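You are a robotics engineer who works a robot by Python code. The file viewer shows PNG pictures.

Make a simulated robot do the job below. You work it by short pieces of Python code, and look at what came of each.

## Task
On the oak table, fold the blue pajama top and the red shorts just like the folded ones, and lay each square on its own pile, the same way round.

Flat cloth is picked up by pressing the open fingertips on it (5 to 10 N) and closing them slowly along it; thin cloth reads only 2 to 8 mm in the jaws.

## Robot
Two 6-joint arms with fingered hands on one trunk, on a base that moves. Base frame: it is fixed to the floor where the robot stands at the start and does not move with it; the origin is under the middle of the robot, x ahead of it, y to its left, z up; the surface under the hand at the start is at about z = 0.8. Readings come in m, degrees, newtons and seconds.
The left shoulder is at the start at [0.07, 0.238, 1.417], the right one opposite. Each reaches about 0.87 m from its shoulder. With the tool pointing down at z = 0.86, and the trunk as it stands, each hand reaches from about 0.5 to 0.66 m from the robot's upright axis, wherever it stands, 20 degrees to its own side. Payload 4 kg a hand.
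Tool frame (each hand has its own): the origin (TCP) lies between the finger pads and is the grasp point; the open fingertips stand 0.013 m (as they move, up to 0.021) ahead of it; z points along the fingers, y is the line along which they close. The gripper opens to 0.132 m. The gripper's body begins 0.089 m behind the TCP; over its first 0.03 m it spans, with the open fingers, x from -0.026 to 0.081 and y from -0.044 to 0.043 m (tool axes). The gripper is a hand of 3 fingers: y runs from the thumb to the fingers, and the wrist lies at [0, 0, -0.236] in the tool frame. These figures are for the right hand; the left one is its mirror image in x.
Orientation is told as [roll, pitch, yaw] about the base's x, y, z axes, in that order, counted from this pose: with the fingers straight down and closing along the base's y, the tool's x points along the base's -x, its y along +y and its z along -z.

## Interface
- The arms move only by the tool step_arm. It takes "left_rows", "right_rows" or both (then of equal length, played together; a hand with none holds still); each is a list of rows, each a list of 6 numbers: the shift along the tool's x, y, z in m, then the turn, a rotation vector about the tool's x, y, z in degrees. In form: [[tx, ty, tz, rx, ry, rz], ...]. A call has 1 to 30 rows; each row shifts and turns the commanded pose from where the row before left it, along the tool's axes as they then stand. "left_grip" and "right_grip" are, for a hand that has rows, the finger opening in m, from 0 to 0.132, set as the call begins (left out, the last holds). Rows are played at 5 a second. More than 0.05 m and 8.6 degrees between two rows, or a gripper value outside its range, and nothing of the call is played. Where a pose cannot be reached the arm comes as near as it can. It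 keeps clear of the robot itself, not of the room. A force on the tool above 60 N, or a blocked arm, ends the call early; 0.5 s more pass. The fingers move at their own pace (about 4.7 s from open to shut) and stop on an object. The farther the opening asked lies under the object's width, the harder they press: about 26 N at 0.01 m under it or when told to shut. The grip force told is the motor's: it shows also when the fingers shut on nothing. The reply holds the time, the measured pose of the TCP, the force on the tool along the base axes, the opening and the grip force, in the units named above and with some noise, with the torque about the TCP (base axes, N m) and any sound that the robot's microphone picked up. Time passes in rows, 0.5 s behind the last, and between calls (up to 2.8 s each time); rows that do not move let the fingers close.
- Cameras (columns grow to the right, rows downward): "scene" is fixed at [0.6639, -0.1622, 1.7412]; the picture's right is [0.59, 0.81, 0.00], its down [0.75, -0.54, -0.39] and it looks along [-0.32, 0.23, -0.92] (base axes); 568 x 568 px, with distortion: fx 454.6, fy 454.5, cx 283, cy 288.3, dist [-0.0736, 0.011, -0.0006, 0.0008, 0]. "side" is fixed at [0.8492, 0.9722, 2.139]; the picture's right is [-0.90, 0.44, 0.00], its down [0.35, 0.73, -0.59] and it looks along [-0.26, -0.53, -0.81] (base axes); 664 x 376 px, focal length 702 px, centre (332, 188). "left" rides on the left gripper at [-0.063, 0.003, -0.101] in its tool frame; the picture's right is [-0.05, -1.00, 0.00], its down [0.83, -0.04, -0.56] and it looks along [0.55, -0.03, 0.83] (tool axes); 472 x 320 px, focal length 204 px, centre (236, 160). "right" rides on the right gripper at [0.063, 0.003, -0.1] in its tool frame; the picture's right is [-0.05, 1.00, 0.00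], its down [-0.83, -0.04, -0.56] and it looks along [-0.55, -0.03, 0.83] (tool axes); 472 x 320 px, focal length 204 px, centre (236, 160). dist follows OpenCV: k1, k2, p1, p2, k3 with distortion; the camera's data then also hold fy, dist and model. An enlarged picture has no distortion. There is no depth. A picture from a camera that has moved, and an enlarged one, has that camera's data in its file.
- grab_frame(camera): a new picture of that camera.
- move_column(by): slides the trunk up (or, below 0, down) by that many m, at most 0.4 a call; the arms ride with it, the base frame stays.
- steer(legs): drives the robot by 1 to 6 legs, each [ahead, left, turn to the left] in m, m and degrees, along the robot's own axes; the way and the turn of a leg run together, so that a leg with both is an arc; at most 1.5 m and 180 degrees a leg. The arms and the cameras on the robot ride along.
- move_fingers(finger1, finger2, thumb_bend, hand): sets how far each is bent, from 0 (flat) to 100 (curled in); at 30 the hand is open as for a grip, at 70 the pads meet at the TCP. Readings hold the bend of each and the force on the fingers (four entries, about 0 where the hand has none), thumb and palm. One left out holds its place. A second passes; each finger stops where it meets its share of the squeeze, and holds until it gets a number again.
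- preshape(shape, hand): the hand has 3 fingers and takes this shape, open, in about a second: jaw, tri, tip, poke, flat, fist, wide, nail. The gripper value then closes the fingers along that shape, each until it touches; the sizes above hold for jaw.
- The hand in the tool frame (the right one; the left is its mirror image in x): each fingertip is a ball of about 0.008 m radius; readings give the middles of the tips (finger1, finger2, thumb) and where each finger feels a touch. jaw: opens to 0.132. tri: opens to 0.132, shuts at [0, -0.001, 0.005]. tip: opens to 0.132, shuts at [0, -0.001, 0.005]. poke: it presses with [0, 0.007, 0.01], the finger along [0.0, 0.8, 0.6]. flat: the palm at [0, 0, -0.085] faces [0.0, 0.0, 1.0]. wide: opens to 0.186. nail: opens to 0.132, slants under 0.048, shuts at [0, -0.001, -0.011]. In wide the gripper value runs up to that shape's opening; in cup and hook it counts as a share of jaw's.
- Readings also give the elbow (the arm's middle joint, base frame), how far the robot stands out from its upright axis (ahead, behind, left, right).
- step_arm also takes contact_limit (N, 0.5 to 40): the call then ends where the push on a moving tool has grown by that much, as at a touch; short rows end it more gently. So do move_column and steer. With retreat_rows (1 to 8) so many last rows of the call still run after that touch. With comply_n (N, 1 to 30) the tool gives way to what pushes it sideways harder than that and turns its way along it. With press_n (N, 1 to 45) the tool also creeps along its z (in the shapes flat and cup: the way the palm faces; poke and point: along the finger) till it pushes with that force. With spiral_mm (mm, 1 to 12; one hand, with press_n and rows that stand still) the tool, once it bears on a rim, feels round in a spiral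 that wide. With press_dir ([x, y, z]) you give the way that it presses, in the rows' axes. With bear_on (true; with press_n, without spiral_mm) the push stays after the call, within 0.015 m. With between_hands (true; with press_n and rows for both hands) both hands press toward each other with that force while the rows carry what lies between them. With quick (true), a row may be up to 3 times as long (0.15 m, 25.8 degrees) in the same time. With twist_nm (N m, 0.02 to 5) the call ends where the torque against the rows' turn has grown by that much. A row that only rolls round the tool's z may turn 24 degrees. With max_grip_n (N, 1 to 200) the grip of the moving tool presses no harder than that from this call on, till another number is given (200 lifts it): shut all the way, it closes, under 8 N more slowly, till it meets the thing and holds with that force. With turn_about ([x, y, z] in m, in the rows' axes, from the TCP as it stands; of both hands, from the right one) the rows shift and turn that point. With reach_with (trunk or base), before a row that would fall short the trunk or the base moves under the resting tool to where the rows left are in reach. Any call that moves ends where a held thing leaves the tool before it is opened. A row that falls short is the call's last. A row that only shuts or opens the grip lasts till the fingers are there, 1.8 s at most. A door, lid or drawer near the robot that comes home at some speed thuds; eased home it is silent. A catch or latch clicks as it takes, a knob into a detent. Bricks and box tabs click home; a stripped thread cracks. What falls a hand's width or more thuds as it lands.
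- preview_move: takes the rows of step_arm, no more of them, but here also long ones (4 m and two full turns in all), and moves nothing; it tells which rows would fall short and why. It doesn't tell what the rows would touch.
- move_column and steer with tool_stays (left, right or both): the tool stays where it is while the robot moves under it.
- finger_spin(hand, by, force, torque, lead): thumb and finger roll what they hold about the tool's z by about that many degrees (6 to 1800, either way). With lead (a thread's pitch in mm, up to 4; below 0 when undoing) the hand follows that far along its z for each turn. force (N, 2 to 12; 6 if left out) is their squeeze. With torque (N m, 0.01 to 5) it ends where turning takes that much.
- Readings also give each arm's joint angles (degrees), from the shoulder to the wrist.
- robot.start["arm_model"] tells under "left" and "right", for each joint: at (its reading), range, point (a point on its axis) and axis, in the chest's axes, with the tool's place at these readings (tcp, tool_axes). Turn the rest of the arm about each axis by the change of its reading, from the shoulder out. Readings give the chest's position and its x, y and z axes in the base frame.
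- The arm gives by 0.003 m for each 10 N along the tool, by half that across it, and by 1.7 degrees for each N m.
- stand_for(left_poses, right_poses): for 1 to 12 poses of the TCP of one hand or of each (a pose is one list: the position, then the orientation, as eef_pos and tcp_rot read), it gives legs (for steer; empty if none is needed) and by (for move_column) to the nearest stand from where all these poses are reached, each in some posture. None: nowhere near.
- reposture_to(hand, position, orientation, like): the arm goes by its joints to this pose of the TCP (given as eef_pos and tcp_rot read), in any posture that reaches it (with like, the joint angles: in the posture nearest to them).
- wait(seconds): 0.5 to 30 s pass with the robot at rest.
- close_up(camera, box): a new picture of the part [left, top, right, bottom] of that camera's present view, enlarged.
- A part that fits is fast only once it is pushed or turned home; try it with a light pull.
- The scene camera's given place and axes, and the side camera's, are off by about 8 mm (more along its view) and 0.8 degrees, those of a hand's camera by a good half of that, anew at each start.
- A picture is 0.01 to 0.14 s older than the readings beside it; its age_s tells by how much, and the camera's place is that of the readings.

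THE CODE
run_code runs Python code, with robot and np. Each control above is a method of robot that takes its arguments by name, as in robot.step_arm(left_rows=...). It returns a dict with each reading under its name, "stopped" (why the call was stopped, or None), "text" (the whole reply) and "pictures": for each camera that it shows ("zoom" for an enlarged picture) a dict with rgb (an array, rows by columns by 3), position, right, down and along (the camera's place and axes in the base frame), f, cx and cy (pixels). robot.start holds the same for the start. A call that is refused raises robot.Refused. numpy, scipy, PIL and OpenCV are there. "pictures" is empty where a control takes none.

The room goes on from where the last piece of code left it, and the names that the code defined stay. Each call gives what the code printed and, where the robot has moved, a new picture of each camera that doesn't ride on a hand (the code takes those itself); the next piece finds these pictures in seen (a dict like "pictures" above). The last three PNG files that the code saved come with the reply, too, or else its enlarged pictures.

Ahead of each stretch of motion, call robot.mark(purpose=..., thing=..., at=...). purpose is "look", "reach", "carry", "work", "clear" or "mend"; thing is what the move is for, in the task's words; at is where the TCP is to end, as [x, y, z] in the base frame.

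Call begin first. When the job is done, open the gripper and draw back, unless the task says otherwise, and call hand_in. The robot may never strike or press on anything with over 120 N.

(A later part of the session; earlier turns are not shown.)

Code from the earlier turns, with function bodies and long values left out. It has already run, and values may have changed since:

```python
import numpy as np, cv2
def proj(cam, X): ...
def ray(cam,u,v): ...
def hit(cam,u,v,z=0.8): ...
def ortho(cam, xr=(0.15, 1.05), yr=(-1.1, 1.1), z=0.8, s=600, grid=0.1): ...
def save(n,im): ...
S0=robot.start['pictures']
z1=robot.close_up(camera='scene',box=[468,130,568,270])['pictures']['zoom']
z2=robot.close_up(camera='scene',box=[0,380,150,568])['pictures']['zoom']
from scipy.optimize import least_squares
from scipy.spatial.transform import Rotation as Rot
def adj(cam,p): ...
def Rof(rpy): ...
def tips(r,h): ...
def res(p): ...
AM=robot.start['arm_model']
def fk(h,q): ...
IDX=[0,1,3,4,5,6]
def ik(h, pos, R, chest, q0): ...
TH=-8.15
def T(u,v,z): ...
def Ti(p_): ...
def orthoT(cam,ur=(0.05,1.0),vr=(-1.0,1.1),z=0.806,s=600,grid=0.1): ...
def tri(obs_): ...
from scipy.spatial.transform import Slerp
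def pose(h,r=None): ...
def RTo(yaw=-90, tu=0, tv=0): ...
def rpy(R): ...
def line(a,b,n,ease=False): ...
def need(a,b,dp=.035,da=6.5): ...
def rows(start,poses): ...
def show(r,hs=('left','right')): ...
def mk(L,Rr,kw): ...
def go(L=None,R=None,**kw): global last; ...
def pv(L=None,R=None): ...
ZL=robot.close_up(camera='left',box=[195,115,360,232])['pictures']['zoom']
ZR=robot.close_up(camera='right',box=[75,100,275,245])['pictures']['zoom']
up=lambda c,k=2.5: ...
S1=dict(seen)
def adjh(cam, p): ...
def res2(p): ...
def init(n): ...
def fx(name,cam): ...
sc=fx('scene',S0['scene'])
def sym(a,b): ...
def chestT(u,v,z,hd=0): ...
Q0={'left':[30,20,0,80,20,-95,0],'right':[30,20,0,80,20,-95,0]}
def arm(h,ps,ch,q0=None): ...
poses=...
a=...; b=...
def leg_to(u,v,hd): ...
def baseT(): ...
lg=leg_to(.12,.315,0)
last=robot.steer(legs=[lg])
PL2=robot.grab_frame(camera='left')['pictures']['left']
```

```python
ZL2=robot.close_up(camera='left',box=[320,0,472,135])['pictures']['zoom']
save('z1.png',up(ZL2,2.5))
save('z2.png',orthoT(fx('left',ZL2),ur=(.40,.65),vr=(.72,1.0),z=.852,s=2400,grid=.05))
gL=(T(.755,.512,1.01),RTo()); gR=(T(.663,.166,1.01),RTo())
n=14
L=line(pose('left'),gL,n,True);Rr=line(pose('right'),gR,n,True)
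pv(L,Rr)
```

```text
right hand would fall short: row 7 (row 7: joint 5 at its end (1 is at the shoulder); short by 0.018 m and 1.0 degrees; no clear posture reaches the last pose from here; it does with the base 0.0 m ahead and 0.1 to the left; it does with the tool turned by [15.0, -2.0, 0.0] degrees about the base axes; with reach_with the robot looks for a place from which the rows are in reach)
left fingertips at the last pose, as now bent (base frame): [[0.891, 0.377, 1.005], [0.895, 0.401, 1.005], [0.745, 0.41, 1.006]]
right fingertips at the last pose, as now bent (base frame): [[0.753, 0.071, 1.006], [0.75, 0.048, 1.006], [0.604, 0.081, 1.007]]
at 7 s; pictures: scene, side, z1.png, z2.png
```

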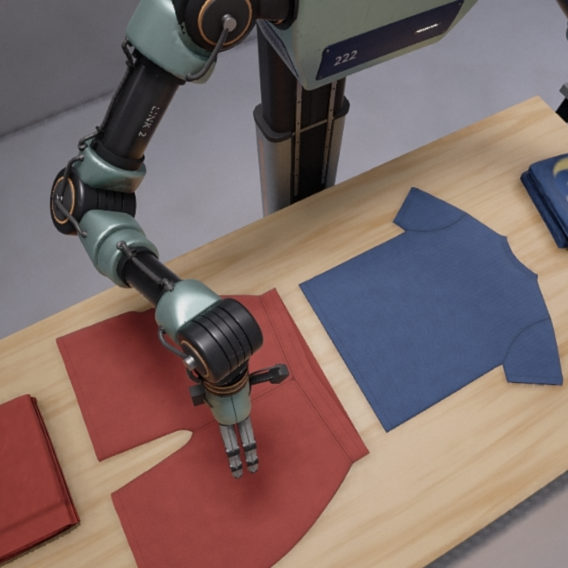

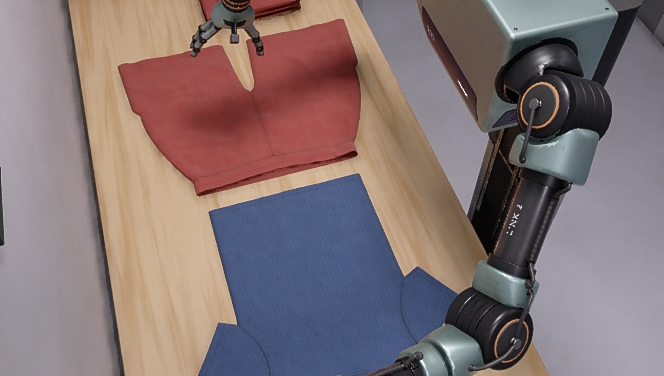

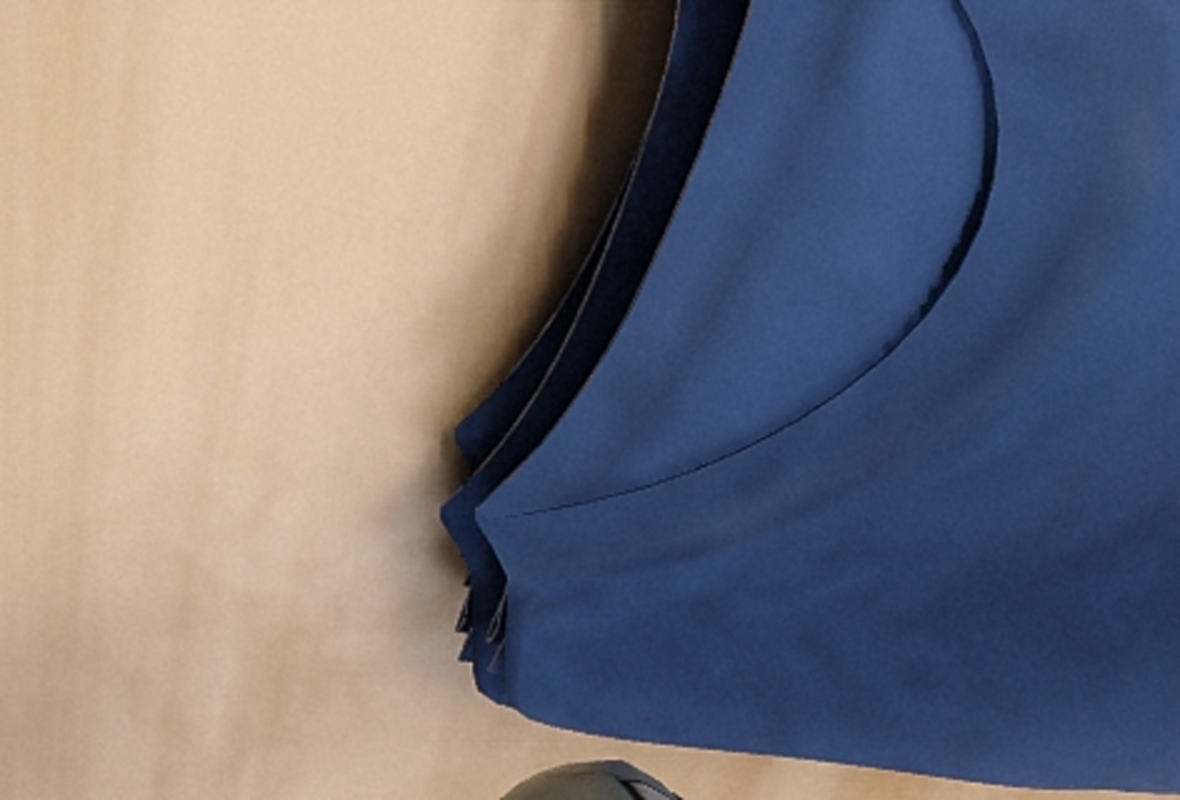

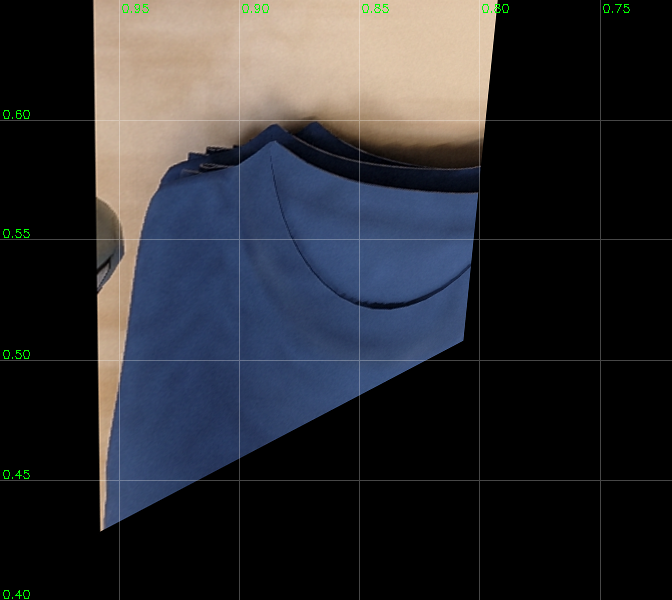

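```python
def chest_now():
    c=last['chest position']; return (c[0],c[1],c[2],last['robot x, y, heading'][2])
def check(h,path,ch=None,q0=None,verbose=False):
    ch=ch or chest_now(); q=q0 if q0 is not None else last[h+'_joint angles']; rg=np.array(AM[h]['range'])[IDX]; worst=(999,);bad=[]
    for i,ps in enumerate(path):
        q,ep,er=ik(h,ps[0],ps[1],ch,q)
        m=np.minimum(q[IDX]-rg[:,0],rg[:,1]-q[IDX])
        if m.min()<worst[0]: worst=(round(m.min(),1),i,IDX[m.argmin()]+1)
        if ep>.002 or er>1: bad.append((i,round(ep,3),round(er,1)))
        if verbose: print(i,q.round(),fk(h,q)[2][3].round(2),fk(h,q)[2][5].round(2))
    print(h,'margin',worst,'bad',bad,'end',q.round()); return q
gL=(T(.755,.512,.965),RTo()); gR=(T(.663,.166,.965),RTo())
n=14
L=line(pose('left'),gL,n,True);Rr=line(pose('right'),gR,n,True)
check('left',L);check('right',Rr)
r=robot.preview_move(**mk(L,Rr,{})); print(r['text'])
if 'fall short' not in r['text']:
    robot.mark(purpose='reach',thing='blue pajama top',at=T(.755,.512,.826).tolist())
    go(L,Rr,left_grip=.04,right_grip=.04)
    print(last['left_fingertips'],last['right_fingertips'])
    PL=robot.grab_frame(camera='left')['pictures']['left'];PR=robot.grab_frame(camera='right')['pictures']['right']
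    save('z1.png',np.hstack([up(PL,1.5),up(PR,1.5)]))
    save('z2.png',np.hstack([orthoT(fx('left',PL),ur=(.55,.9),vr=(.4,.75),z=.804,s=1800,grid=.05),orthoT(fx('right',PR),ur=(.5,.85),vr=(-.05,.3),z=.804,s=1800,grid=.05)]))
```

```text
left margin (np.float64(14.7), 6, 6) bad [] end [ 44.  -4.   0.  49.  -3. -94.   3.]
right margin (np.float64(2.7), 5, 6) bad [] end [  25.  -13.    0.   80.  -12. -105.    2.]
right hand would fall short: row 13, 14 (row 13: the arm would meet the robot's body; short by 0.004 m and 0.0 degrees; no clear posture reaches the last pose from here; it does with the base 0.071 m ahead and 0.071 to the left; it does with the tool turned by [2.0, 15.0, 0.0] degrees about the base axes; with reach_with the robot looks for a place from which the rows are in reach)
left fingertips at the last pose, as now bent (base frame): [[0.891, 0.377, 0.961], [0.895, 0.401, 0.961], [0.745, 0.41, 0.962]]
right fingertips at the last pose, as now bent (base frame): [[0.753, 0.071, 0.961], [0.75, 0.048, 0.961], [0.604, 0.081, 0.962]]
at 7 s; pictures: scene, side
```

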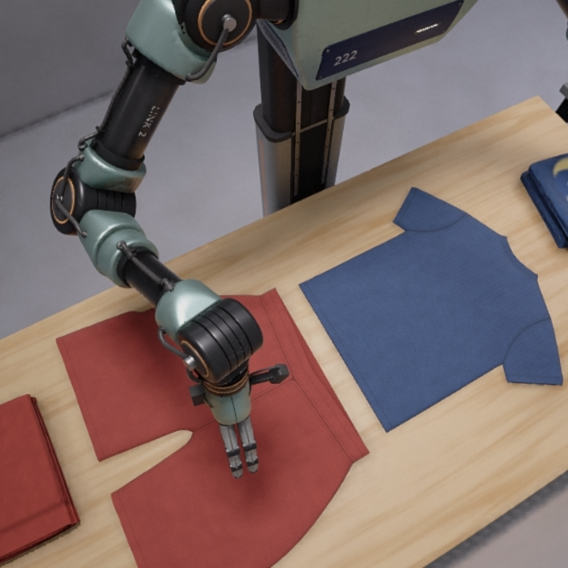

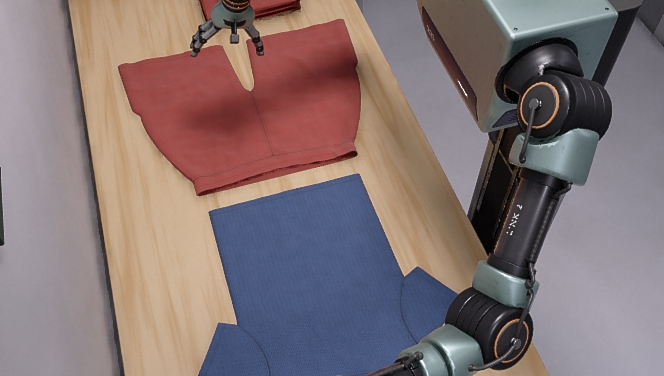

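```python
import time
def world(h,q,ch=None):
    ch=ch or chest_now(); Rc=Rot.from_euler('z',ch[3],degrees=True).as_matrix()
    p_,R_,_=fk(h,q); return Rc@p_+np.array(ch[:3]),Rc@R_
def prev_q(h,q):
    q0=np.array(last[h+'_joint angles']);q=np.array(q,float)
    path=[world(h,q0+(q-q0)*t) for t in np.linspace(0,1,7)[1:]]
    r=robot.preview_move(**{h+'_rows':rows(pose(h),path)}); return r['text'].split('\n')[0]
t0=time.time()
for q1,q4 in[(-45,115),(-25,105),(-5,90),(15,80),(30,60),(45,40),(60,30)]:
    out=[]
    for q2 in(0,-4,-8,-12,-16,-20,-22.5):
        t=prev_q('right',[q1,q2,0,q4,0,-70,0]); out.append((q2,'ok' if 'every' in t else t[t.find('(')+1:t.find('(')+75]))
        if 'every' not in t: break
    print(q1,q4,out[-2:] )
print(time.time()-t0)
```

```text
-45 115 [(-8, 'ok'), (-12, "row 6: the arm would meet the robot's body; short by 0.014 m and 1.0 degre")]
-25 105 [(-8, 'ok'), (-12, "row 6: the arm would meet the robot's body; short by 0.016 m and 1.0 degre")]
-5 90 [(-8, 'ok'), (-12, "row 6: the arm would meet the robot's body; short by 0.014 m and 1.0 degre")]
15 80 [(-8, 'ok'), (-12, "row 6: the arm would meet the robot's body; short by 0.021 m and 1.0 degre")]
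30 60 [(-12, 'ok'), (-16, "row 6: the arm would meet the robot's body; short by 0.041 m and 3.0 degre")]
45 40 [(-16, 'ok'), (-20, "row 6: the arm would meet the robot's body; short by 0.046 m and 4.0 degre")]
60 30 [(-20, 'ok'), (-22.5, "row 6: the arm would meet the robot's body; short by 0.037 m and 4.0 degre")]
2.387399435043335
at 7 s; pictures: scene, side
```

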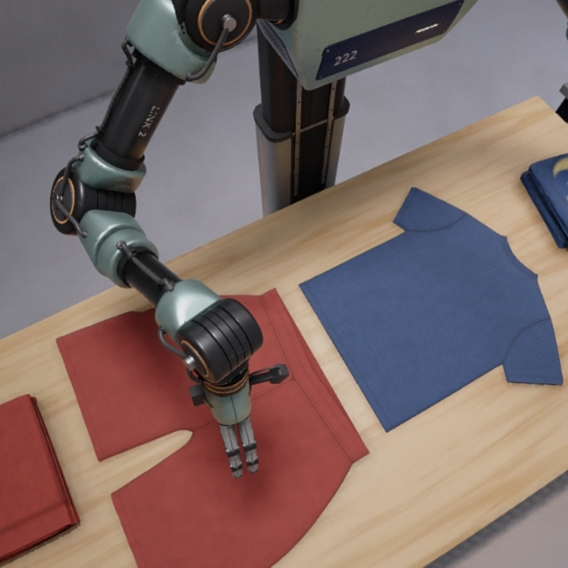

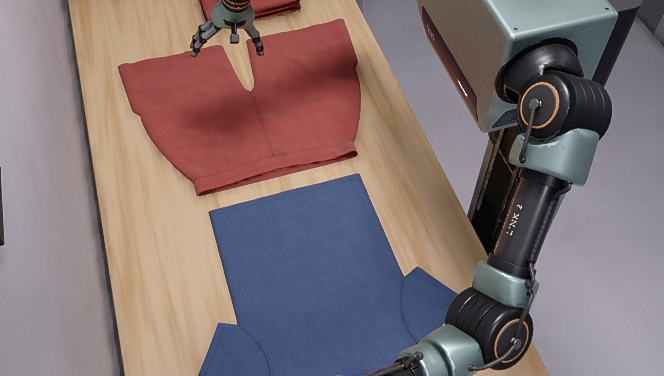

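```python
def q2min(q1): return np.interp(q1,[15,30,45,60],[-9,-12,-16,-20])
def margin(h,q):
    rg=np.array(AM[h]['range'],float); rg[1,0]=q2min(q[0]); m=np.minimum(q-rg[:,0],rg[:,1]-q); m[2]=999; m[3]=min(m[3],q[3]-12)
    return m
def check(h,path,ch=None,q0=None,verbose=False):
    ch=ch or chest_now(); q=q0 if q0 is not None else last[h+'_joint angles']; worst=(999,);bad=[]
    for i,ps in enumerate(path):
        q,ep,er=ik(h,ps[0],ps[1],ch,q); m=margin(h,q)
        if m.min()<worst[0]: worst=(float(round(m.min(),1)),i,int(m.argmin()+1))
        if ep>.002 or er>1: bad.append((i,float(round(ep,3)),float(round(er,1))))
        if verbose: print(i,q.round(),fk(h,q)[2][3].round(2),fk(h,q)[2][5].round(2))
    print(h,'margin',worst,'bad',bad,'end',q.round()); return q
def okp(L,Rr):
    r=robot.preview_move(**mk(L,Rr,{})); print(r['text'].split('\nleft fingertips')[0].split('\nright fingertips')[0]); return 'fall short' not in r['text']
def cams(k=1.5,name='z1.png'):
    global PL,PR
    PL=robot.grab_frame(camera='left')['pictures']['left'];PR=robot.grab_frame(camera='right')['pictures']['right']
    save(name,np.hstack([up(PL,k),up(PR,k)]))
gL=(T(.755,.512,.965),RTo()); gR=(T(.663,.166,.965),RTo(-90,0,6))
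n=14
L=line(pose('left'),gL,n,True);Rr=line(pose('right'),gR,n,True)
check('left',L);check('right',Rr)
if okp(L,Rr):
    robot.mark(purpose='reach',thing='blue pajama top',at=T(.755,.512,.826).tolist())
    go(L,Rr,left_grip=.04,right_grip=.04)
    print(last['left_fingertips'],last['right_fingertips'])
    cams()
    save('z2.png',np.hstack([orthoT(fx('left',PL),ur=(.55,.9),vr=(.4,.75),z=.804,s=1800,grid=.05),orthoT(fx('right',PR),ur=(.5,.85),vr=(-.05,.3),z=.804,s=1800,grid=.05)]))
```

```text
left margin (11.7, 13, 2) bad [] end [ 44.  -4.   0.  49.  -3. -94.   3.]
right margin (1.6, 13, 2) bad [] end [  25.   -9.    0.   81.   -3. -106.    3.]
every row is in reach
t 11.4 stopped None base [0.1695, 0.3002, -8.5] chest [0.1706, 0.2966, 1.4165]
left T [0.7551 0.5115 0.965 ] rpy [0.2, -0.1, -98.3] F [-0.3, 0.3, -0.1] w 0.0396 gf 0.0 q [43.3, -4.4, 0.0, 51.9, -3.2, -94.8, 2.8] ff [0.1, 0.1, 0.1, 0.0, 0.0, 0.0]
right T [0.6622 0.165  0.9659] rpy [-0.1, 6.0, -98.3] F [0.1, 0.2, -0.2] w 0.0398 gf 0.0 q [24.1, -9.1, 0.0, 82.6, -2.5, -106.5, 2.9] ff [0.1, 0.1, 0.0, 0.0, 0.1, 0.0]
[[-0.0118, 0.0279, 0.0051], [0.0117, 0.0279, 0.0054], [-0.0001, -0.0295, 0.0041]] [[0.0125, 0.0279, 0.006], [-0.0121, 0.0278, 0.0059], [0.0005, -0.0285, 0.0039]]
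at 11 s; pictures: scene, side, z1.png, z2.png
```

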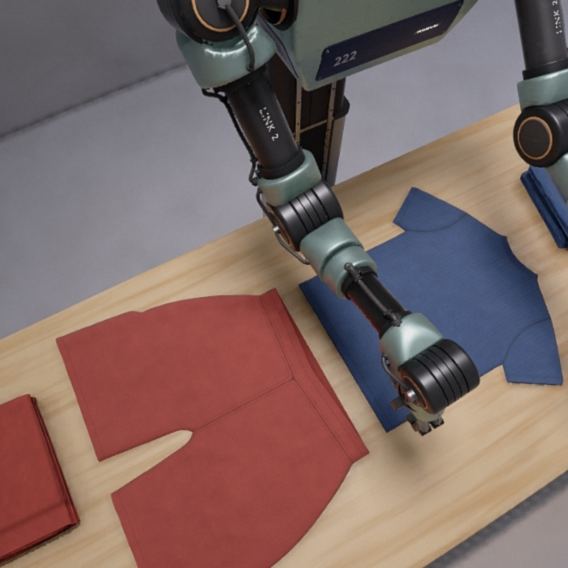

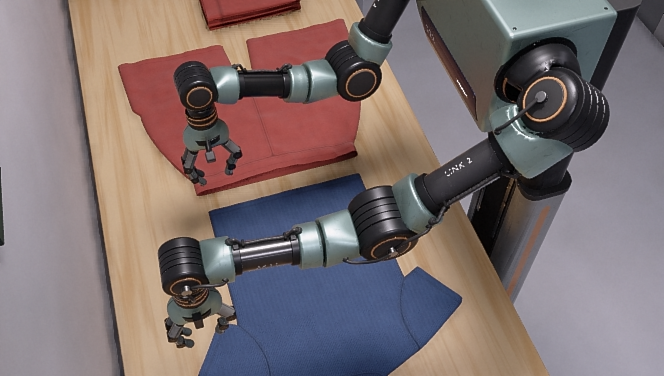

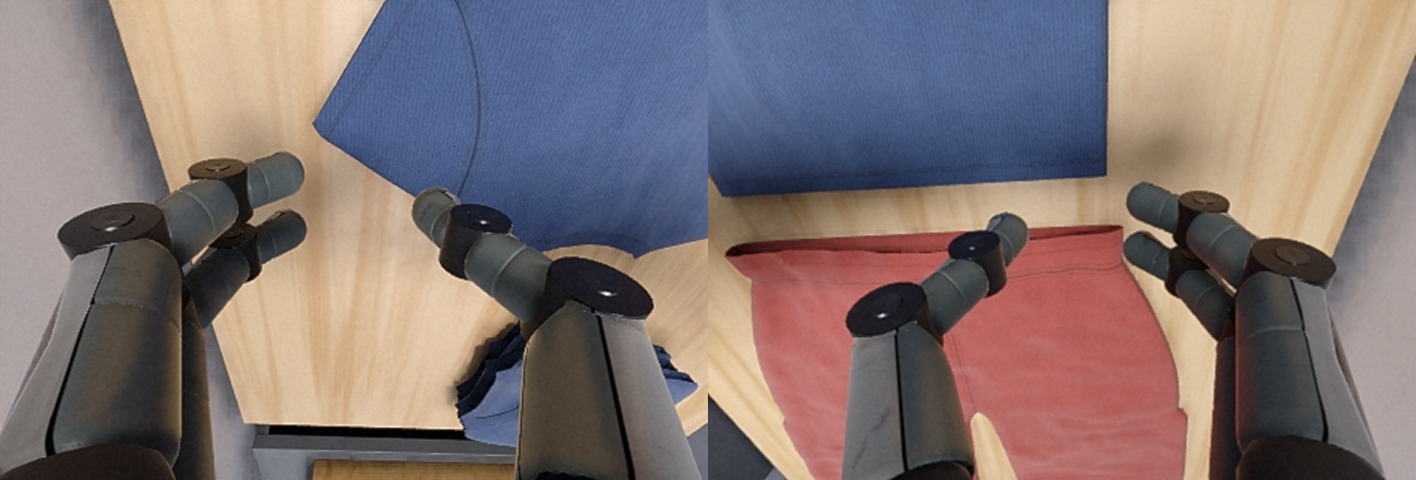

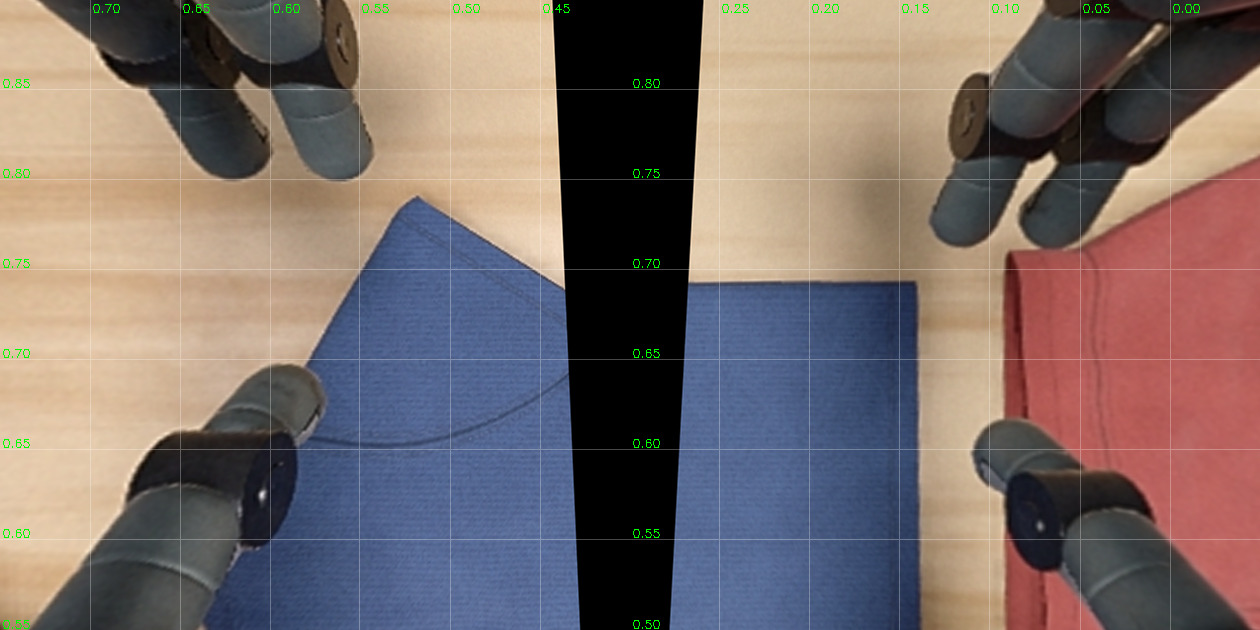

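```python
robot.mark(purpose='reach',thing='blue pajama top',at=T(.752,.514,.82).tolist())
last=robot.move_column(by=-.132);show(last)
a,b=pose('left'),pose('right')
gL=(T(.752,.514,a[0][2]-.004),RTo()); gR=(T(.662,.164,b[0][2]-.004),RTo(-90,0,6))
L=line(a,gL,2)+[gL]*6;Rr=line(b,gR,2)+[gR]*6
go(L,Rr,press_n=7)
print(last['left_fingertips'],last['right_fingertips'])
print([Ti(t).round(4) for h in('left','right') for t in tips(last,h)])
cams()
```

```text
t 13.6 stopped None base [0.1695, 0.3002, -8.5] chest [0.1699, 0.2967, 1.2847]
left T [0.7551 0.5116 0.8344] rpy [0.2, 0.0, -98.3] F [-0.5, 0.4, -0.3] w 0.0396 gf 0.1 q [43.5, -4.4, 0.0, 51.6, -3.2, -94.9, 2.8] ff [0.0, 0.0, 0.1, 0.0, 0.0, 0.0]
right T [0.6608 0.1653 0.8348] rpy [-0.1, 6.0, -98.2] F [-0.1, 0.3, -0.2] w 0.0398 gf 0.0 q [24.0, -9.2, 0.0, 82.9, -2.5, -106.7, 2.9] ff [0.0, 0.0, 0.1, 0.0, 0.0, 0.1]
t 15.7 stopped None base [0.1695, 0.3002, -8.5] chest [0.1678, 0.297, 1.2849]
left T [0.7517 0.5137 0.8149] rpy [0.3, 0.0, -98.3] F [-0.9, 1.8, 7.6] w 0.04 gf 0.1 q [43.1, -4.1, 0.0, 48.6, -3.0, -91.5, 2.7] ff [0.0, 0.0, 0.0, 0.0, 0.0, 0.1]
right T [0.6631 0.1652 0.8157] rpy [0.3, 5.9, -98.2] F [0.0, -0.9, 6.6] w 0.0407 gf 0.2 q [23.8, -8.9, 0.0, 79.4, -2.3, -102.8, 2.9] ff [0.0, 0.0, 0.0, 0.0, 0.0, 0.0]
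[[-0.0118, 0.0279, 0.0051], [0.0117, 0.0279, 0.0054], [-0.0001, -0.0295, 0.0041]] [[0.0125, 0.0279, 0.006], [-0.0121, 0.0278, 0.0059], [0.0005, -0.0285, 0.0039]]
[array([0.7796, 0.5019, 0.8099]), array([0.7796, 0.5254, 0.8096]), array([0.7222, 0.5137, 0.8106]), array([0.691 , 0.1782, 0.8112]), array([0.6909, 0.1537, 0.8087]), array([0.6346, 0.1661, 0.8117])]
at 16 s; pictures: scene, side, z1.png
```

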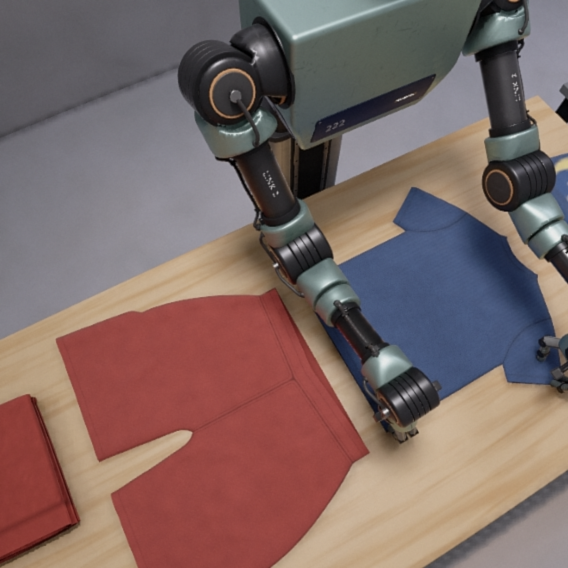

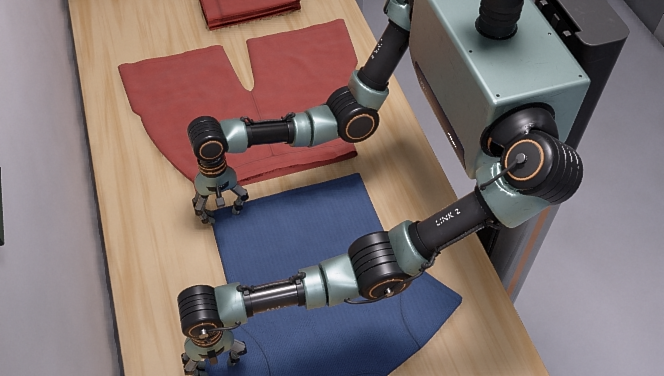

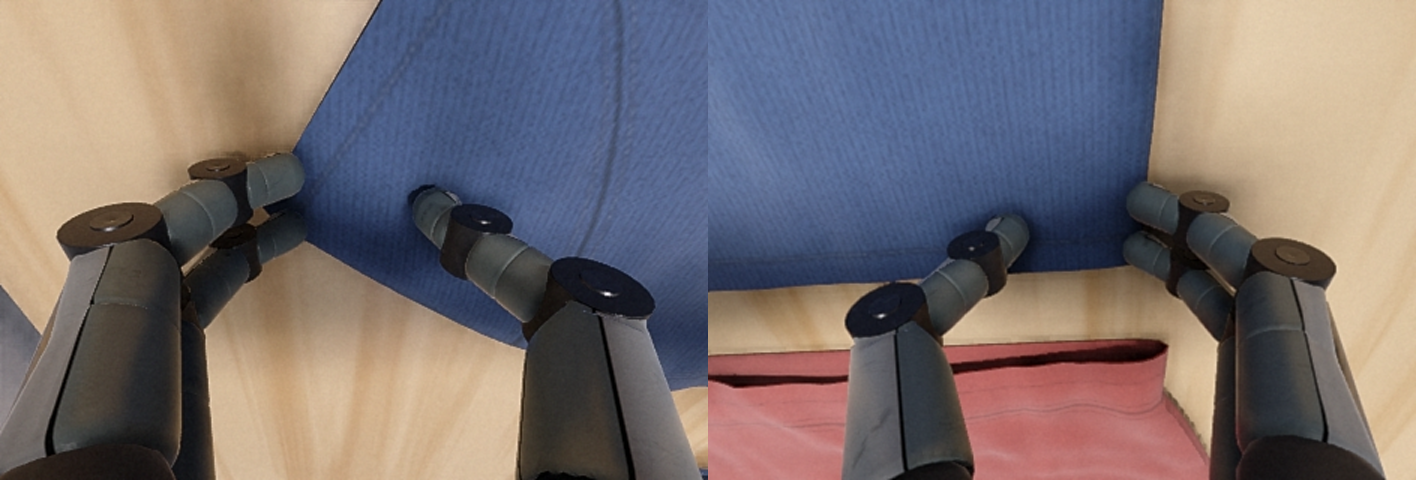

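```python
print(last['left_wrist_torque'],last['right_wrist_torque'])
a,b=pose('left'),pose('right')
gL=(a[0]+T(-.016,0,0),RTo(-90,1.5,0)); gR=(b[0]+T(-.016,0,0),RTo(-90,3.5,6))
def closing(a,g,n=7,still=3):
    o=[]
    for i in range(1,n+1):
        t=i/n; Rr_=Slerp([0,1],Rot.from_matrix([a[1],g[1]]))(min(1,i/2)).as_matrix()
        o.append((a[0]+(g[0]-a[0])*t,Rr_))
    return o+[g]*still
robot.mark(purpose='work',thing='blue pajama top',at=gL[0].tolist())
go(closing(a,gL),closing(b,gR),press_n=7,left_grip=0,right_grip=0)
print(last['left_fingertips'],last['right_fingertips'])
cams()
zl=robot.close_up(camera='left',box=[160,80,320,200])['pictures']['zoom'];zr=robot.close_up(camera='right',box=[160,80,320,200])['pictures']['zoom']
save('z2.png',np.hstack([up(zl,1.5),up(zr,1.5)]))
```

```text
[-0.07, 0.0, -0.01] [-0.07, -0.11, -0.01]
t 18.2 stopped None base [0.1696, 0.3002, -8.5] chest [0.1679, 0.2969, 1.2848]
left T [0.7361 0.5135 0.8152] rpy [1.2, 0.1, -97.8] F [-1.3, 0.1, 7.6] w 0.0 gf 26.1 q [38.0, -4.5, 0.0, 57.5, -3.7, -94.3, 2.9] ff [0.0, 0.1, 0.1, 0.1, 0.0, 0.1]
right T [0.647  0.166  0.8165] rpy [3.4, 6.2, -98.0] F [-0.1, 0.6, 6.2] w 0.0 gf 26.4 q [18.4, -9.8, 0.0, 87.2, -3.2, -102.2, 1.8] ff [0.0, 0.0, 0.0, 0.0, 0.0, 0.1]
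[[-0.0132, 0.0041, 0.0054], [0.0114, 0.0024, 0.0053], [0.0005, -0.0102, 0.0038]] [[0.0116, 0.0034, 0.006], [-0.0117, 0.0052, 0.0056], [0.0, -0.0097, 0.0034]]
at 18 s; pictures: scene, side, z1.png, z2.png
```

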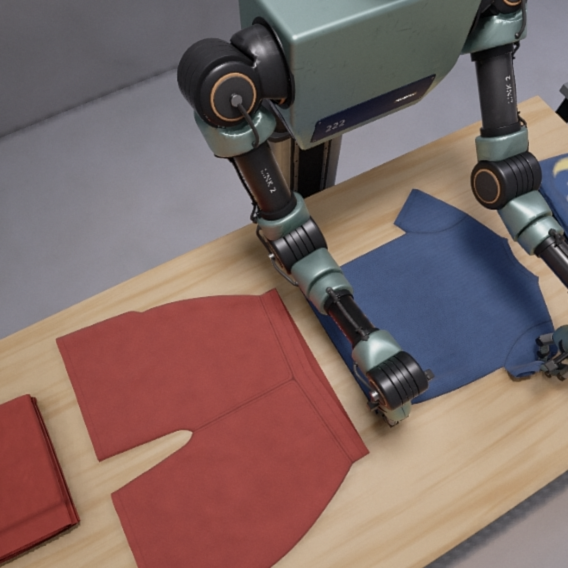

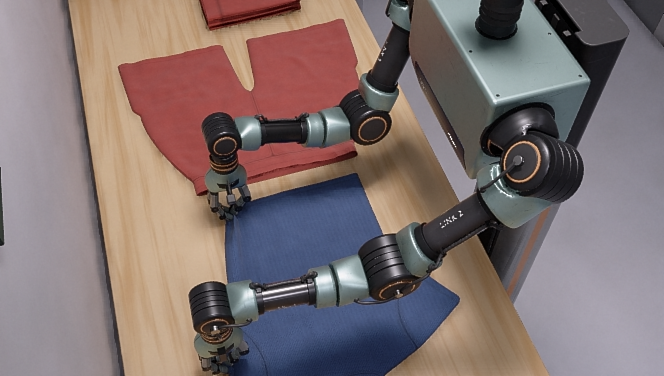

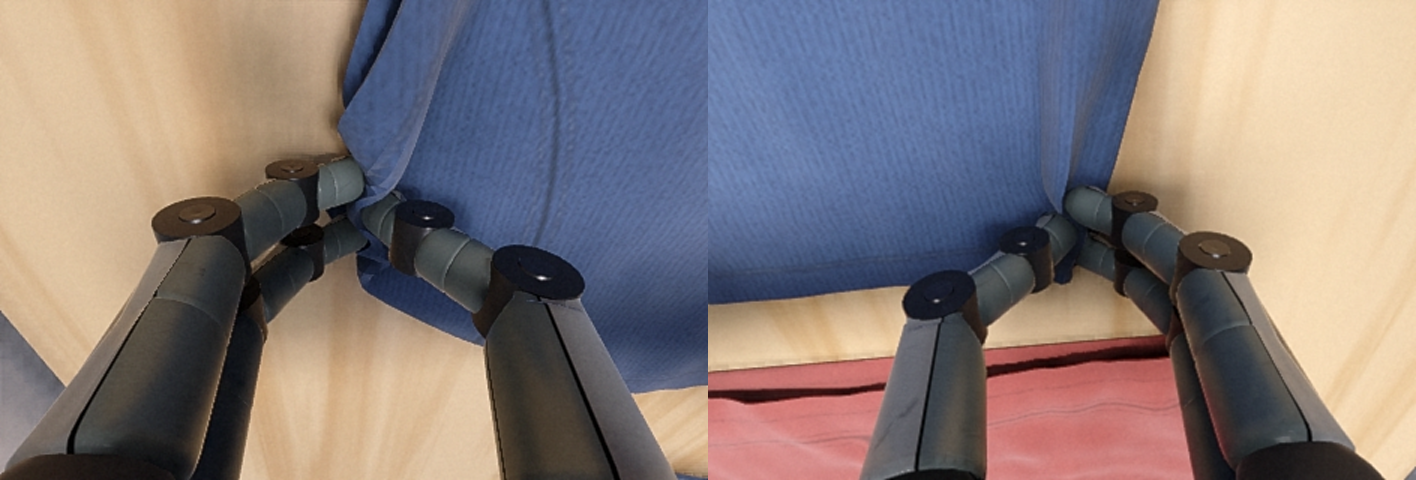

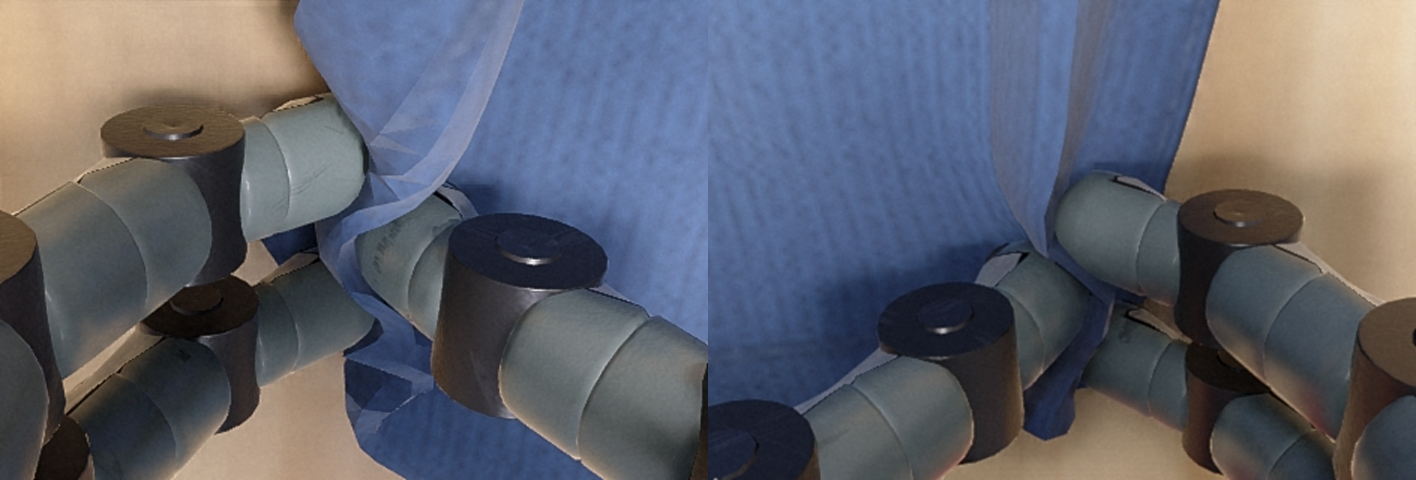

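```python
def gT(name,pic): return fx(name,pic)
sc=fx('scene',seen['scene'])
save('z3.png',orthoT(sc,ur=(.15,.87),vr=(.05,.7),z=.802,s=1100,grid=.05))
a,b=pose('left'),pose('right')
uf=.615
def arc(a,uf,u1,h,z1,R1,n,v1=None):
    p0=Ti(a[0]);o=[];s=Slerp([0,1],Rot.from_matrix([a[1],R1]))
    v1=p0[1] if v1 is None else v1
    for i in range(1,n+1):
        t=i/n;ph=np.pi*t; c=(p0[0]+u1)/2;r=(p0[0]-u1)/2; w=(1-np.cos(ph))/2
        o.append((T(c+r*np.cos(ph),p0[1]+(v1-p0[1])*w,p0[2]+(z1-p0[2])*t+h*np.sin(ph)),s(t).as_matrix()))
    return o
n=18
FL=arc(a,uf,.497,.088,.828,RTo(-90,40,-9),n);FR=arc(b,uf,.583,.026,.828,RTo(-90,40,17),n)
check('left',FL);check('right',FR)
if okp(FL,FR):
    robot.mark(purpose='work',thing='blue pajama top',at=FL[-1][0].tolist())
    go(FL[:10],FR[:10])
    cams()
```

```text
left margin (2.3, 11, 2) bad [] end [-36.  -2.   0. 131.   9. -55.  -4.]
right margin (-1.7, 7, 2) bad [] end [-18.  -7.   0. 119.  14. -61.  -8.]
right hand would fall short: row 1, 2, 3, 4, 5, 6, 7, 8, 9, 10, 11, 12, 13, 14, 15, 16, 17 (row 1: the arm would meet the robot's body; short by 0.004 m and 2.0 degrees; another posture of the arm reaches the last pose; with reach_with the robot looks for a place from which the rows are in reach)
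at 18 s; pictures: scene, side, z3.png
```

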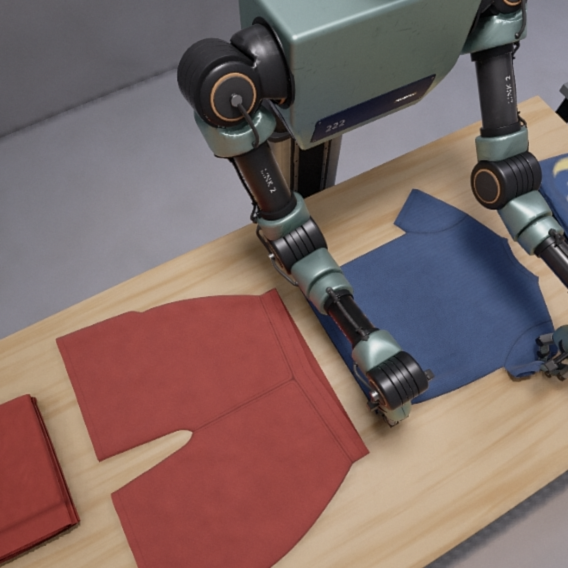

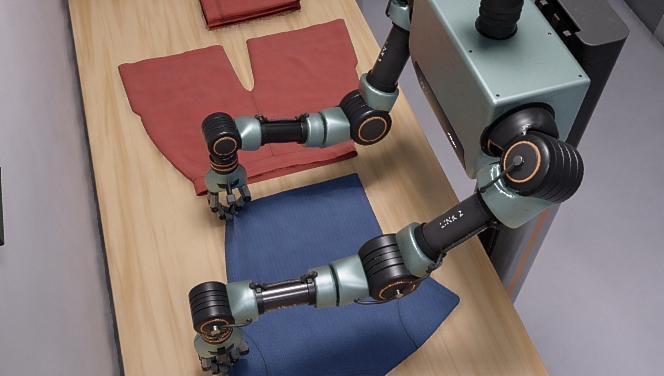

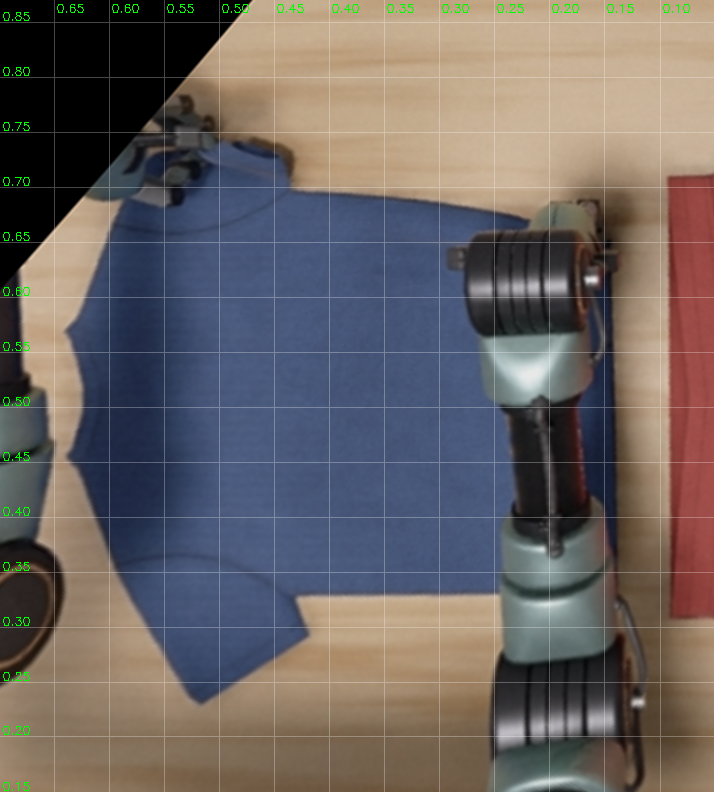

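```python
def arc2(a,u1,h,z1,ori,n,v1=None):
    p0=Ti(a[0]);o=[]
    v1=p0[1] if v1 is None else v1
    for i in range(1,n+1):
        t=i/n;ph=np.pi*t; c=(p0[0]+u1)/2;r=(p0[0]-u1)/2; w=(1-np.cos(ph))/2
        o.append((T(c+r*np.cos(ph),p0[1]+(v1-p0[1])*w,p0[2]+(z1-p0[2])*t+h*np.sin(ph)),ori(t)))
    return o
sm=lambda t:np.clip(t,0,1)**2*(3-2*np.clip(t,0,1))
n=18
FL=arc2(a,.494,.088,.828,lambda t:RTo(-90,1.5+38.5*sm(t),-11*min(1,t*1.6)),n)
FR=arc2(b,.580,.026,.828,lambda t:RTo(-90,3.5+36.5*sm(t),6+14*min(1,t*2.2)),n)
check('left',FL);check('right',FR)
if okp(FL,FR):
    robot.mark(purpose='work',thing='blue pajama top',at=FL[-1][0].tolist())
    go(FL[:10],FR[:10])
    cams()
```

```text
left margin (7.2, 6, 2) bad [] end [-36.   1.   0. 131.  12. -55.  -2.]
right margin (0.5, 0, 2) bad [] end [-19.  -4.   0. 118.  19. -61.  -7.]
every row is in reach
t 21.2 stopped None base [0.1695, 0.3002, -8.5] chest [0.1683, 0.297, 1.2848]
left T [0.5928 0.5145 0.905 ] rpy [24.0, -9.6, -100.5] F [-0.3, 0.1, -0.2] w 0.0 gf 25.9 q [-0.5, 0.1, 0.0, 125.2, 9.8, -100.5, 3.8] ff [0.0, 0.0, 0.0, 0.0, 0.0, 0.1]
right T [0.6073 0.1656 0.8457] rpy [25.7, 19.2, -93.4] F [-0.1, 0.5, -1.2] w 0.0 gf 25.9 q [-3.2, -2.2, 0.0, 114.0, 17.6, -85.8, 1.5] ff [0.1, 0.0, 0.0, 0.0, 0.0, 0.0]
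at 21 s; pictures: scene, side, z1.png
```

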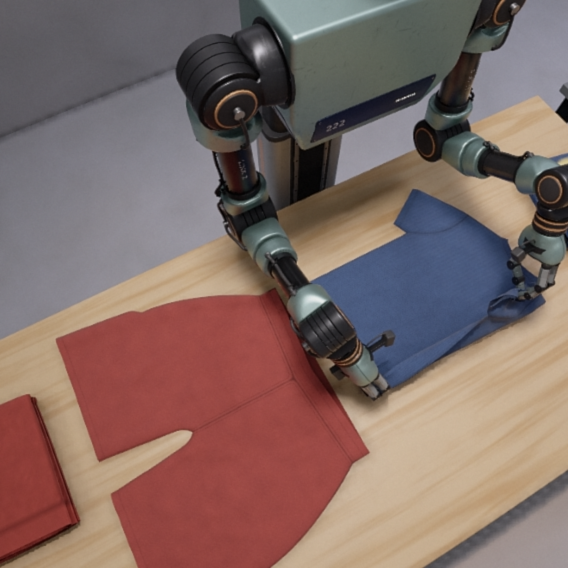

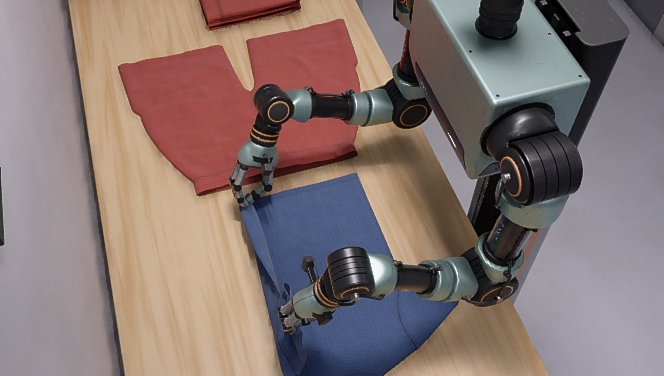

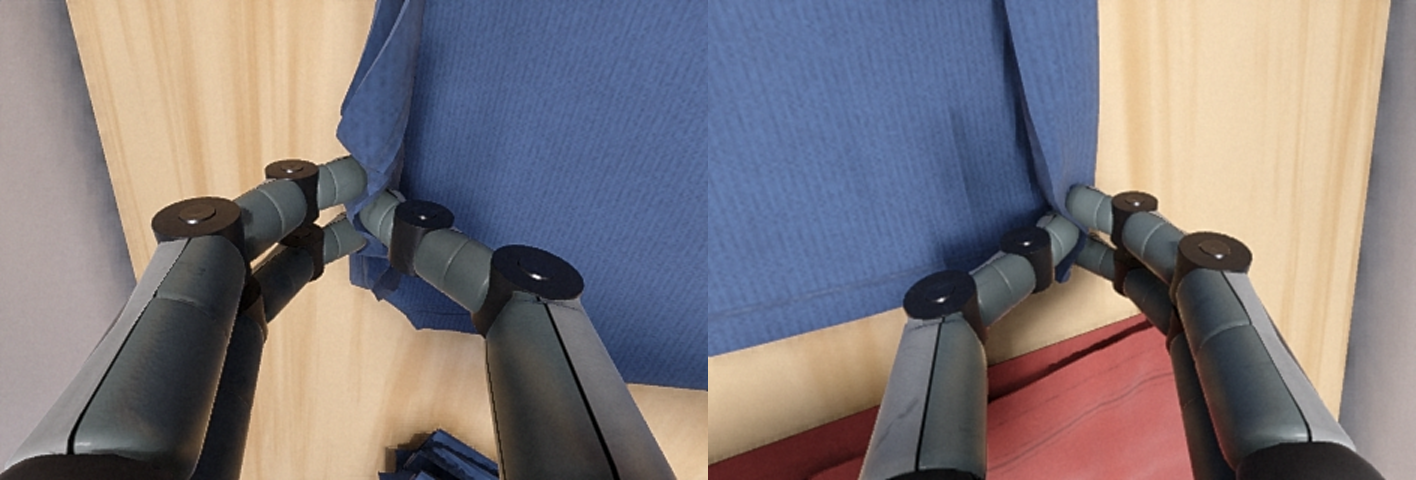

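```python
go(FL[10:],FR[10:])
cams()
def zoomT(name,ur,vr,z=.805,s=1500,grid=.05):
    base=fx(name,robot.grab_frame(camera=name)['pictures'][name])
    c=[T(u,v,z) for u in ur for v in vr]; uv=proj(base,np.array(c)); H,W=base['rgb'].shape[:2]
    box=[max(0,int(uv[:,0].min())),max(0,int(uv[:,1].min())),min(W,int(uv[:,0].max())+1),min(H,int(uv[:,1].max())+1)]
    zz=fx(name,robot.close_up(camera=name,box=box)['pictures']['zoom'])
    return zz,orthoT(zz,ur,vr,z,s,grid)
zz,o=zoomT('scene',(.2,.7),(.1,.7));save('z2.png',o)
zz,o=zoomT('side',(.4,.7),(.1,.66));save('z3.png',up(zz,2))
```

```text
t 24.1 stopped None base [0.1695, 0.3002, -8.5] chest [0.1669, 0.2971, 1.2848]
left T [0.4944 0.5124 0.8284] rpy [40.5, -10.0, -101.5] F [-0.4, 0.0, 0.0] w 0.0 gf 25.9 q [-36.7, -0.9, 0.0, 131.3, 11.6, -54.7, -3.5] ff [0.0, 0.1, 0.1, 0.0, 0.1, 0.0]
right T [0.5799 0.1672 0.8282] rpy [41.5, 18.4, -91.4] F [0.5, -0.5, -1.7] w 0.0 gf 26.1 q [-19.2, -4.2, 0.0, 118.9, 18.7, -60.6, -6.2] ff [0.0, 0.0, 0.0, 0.0, 0.1, 0.1]
at 24 s; pictures: scene, side, z1.png, z2.png, z3.png
```

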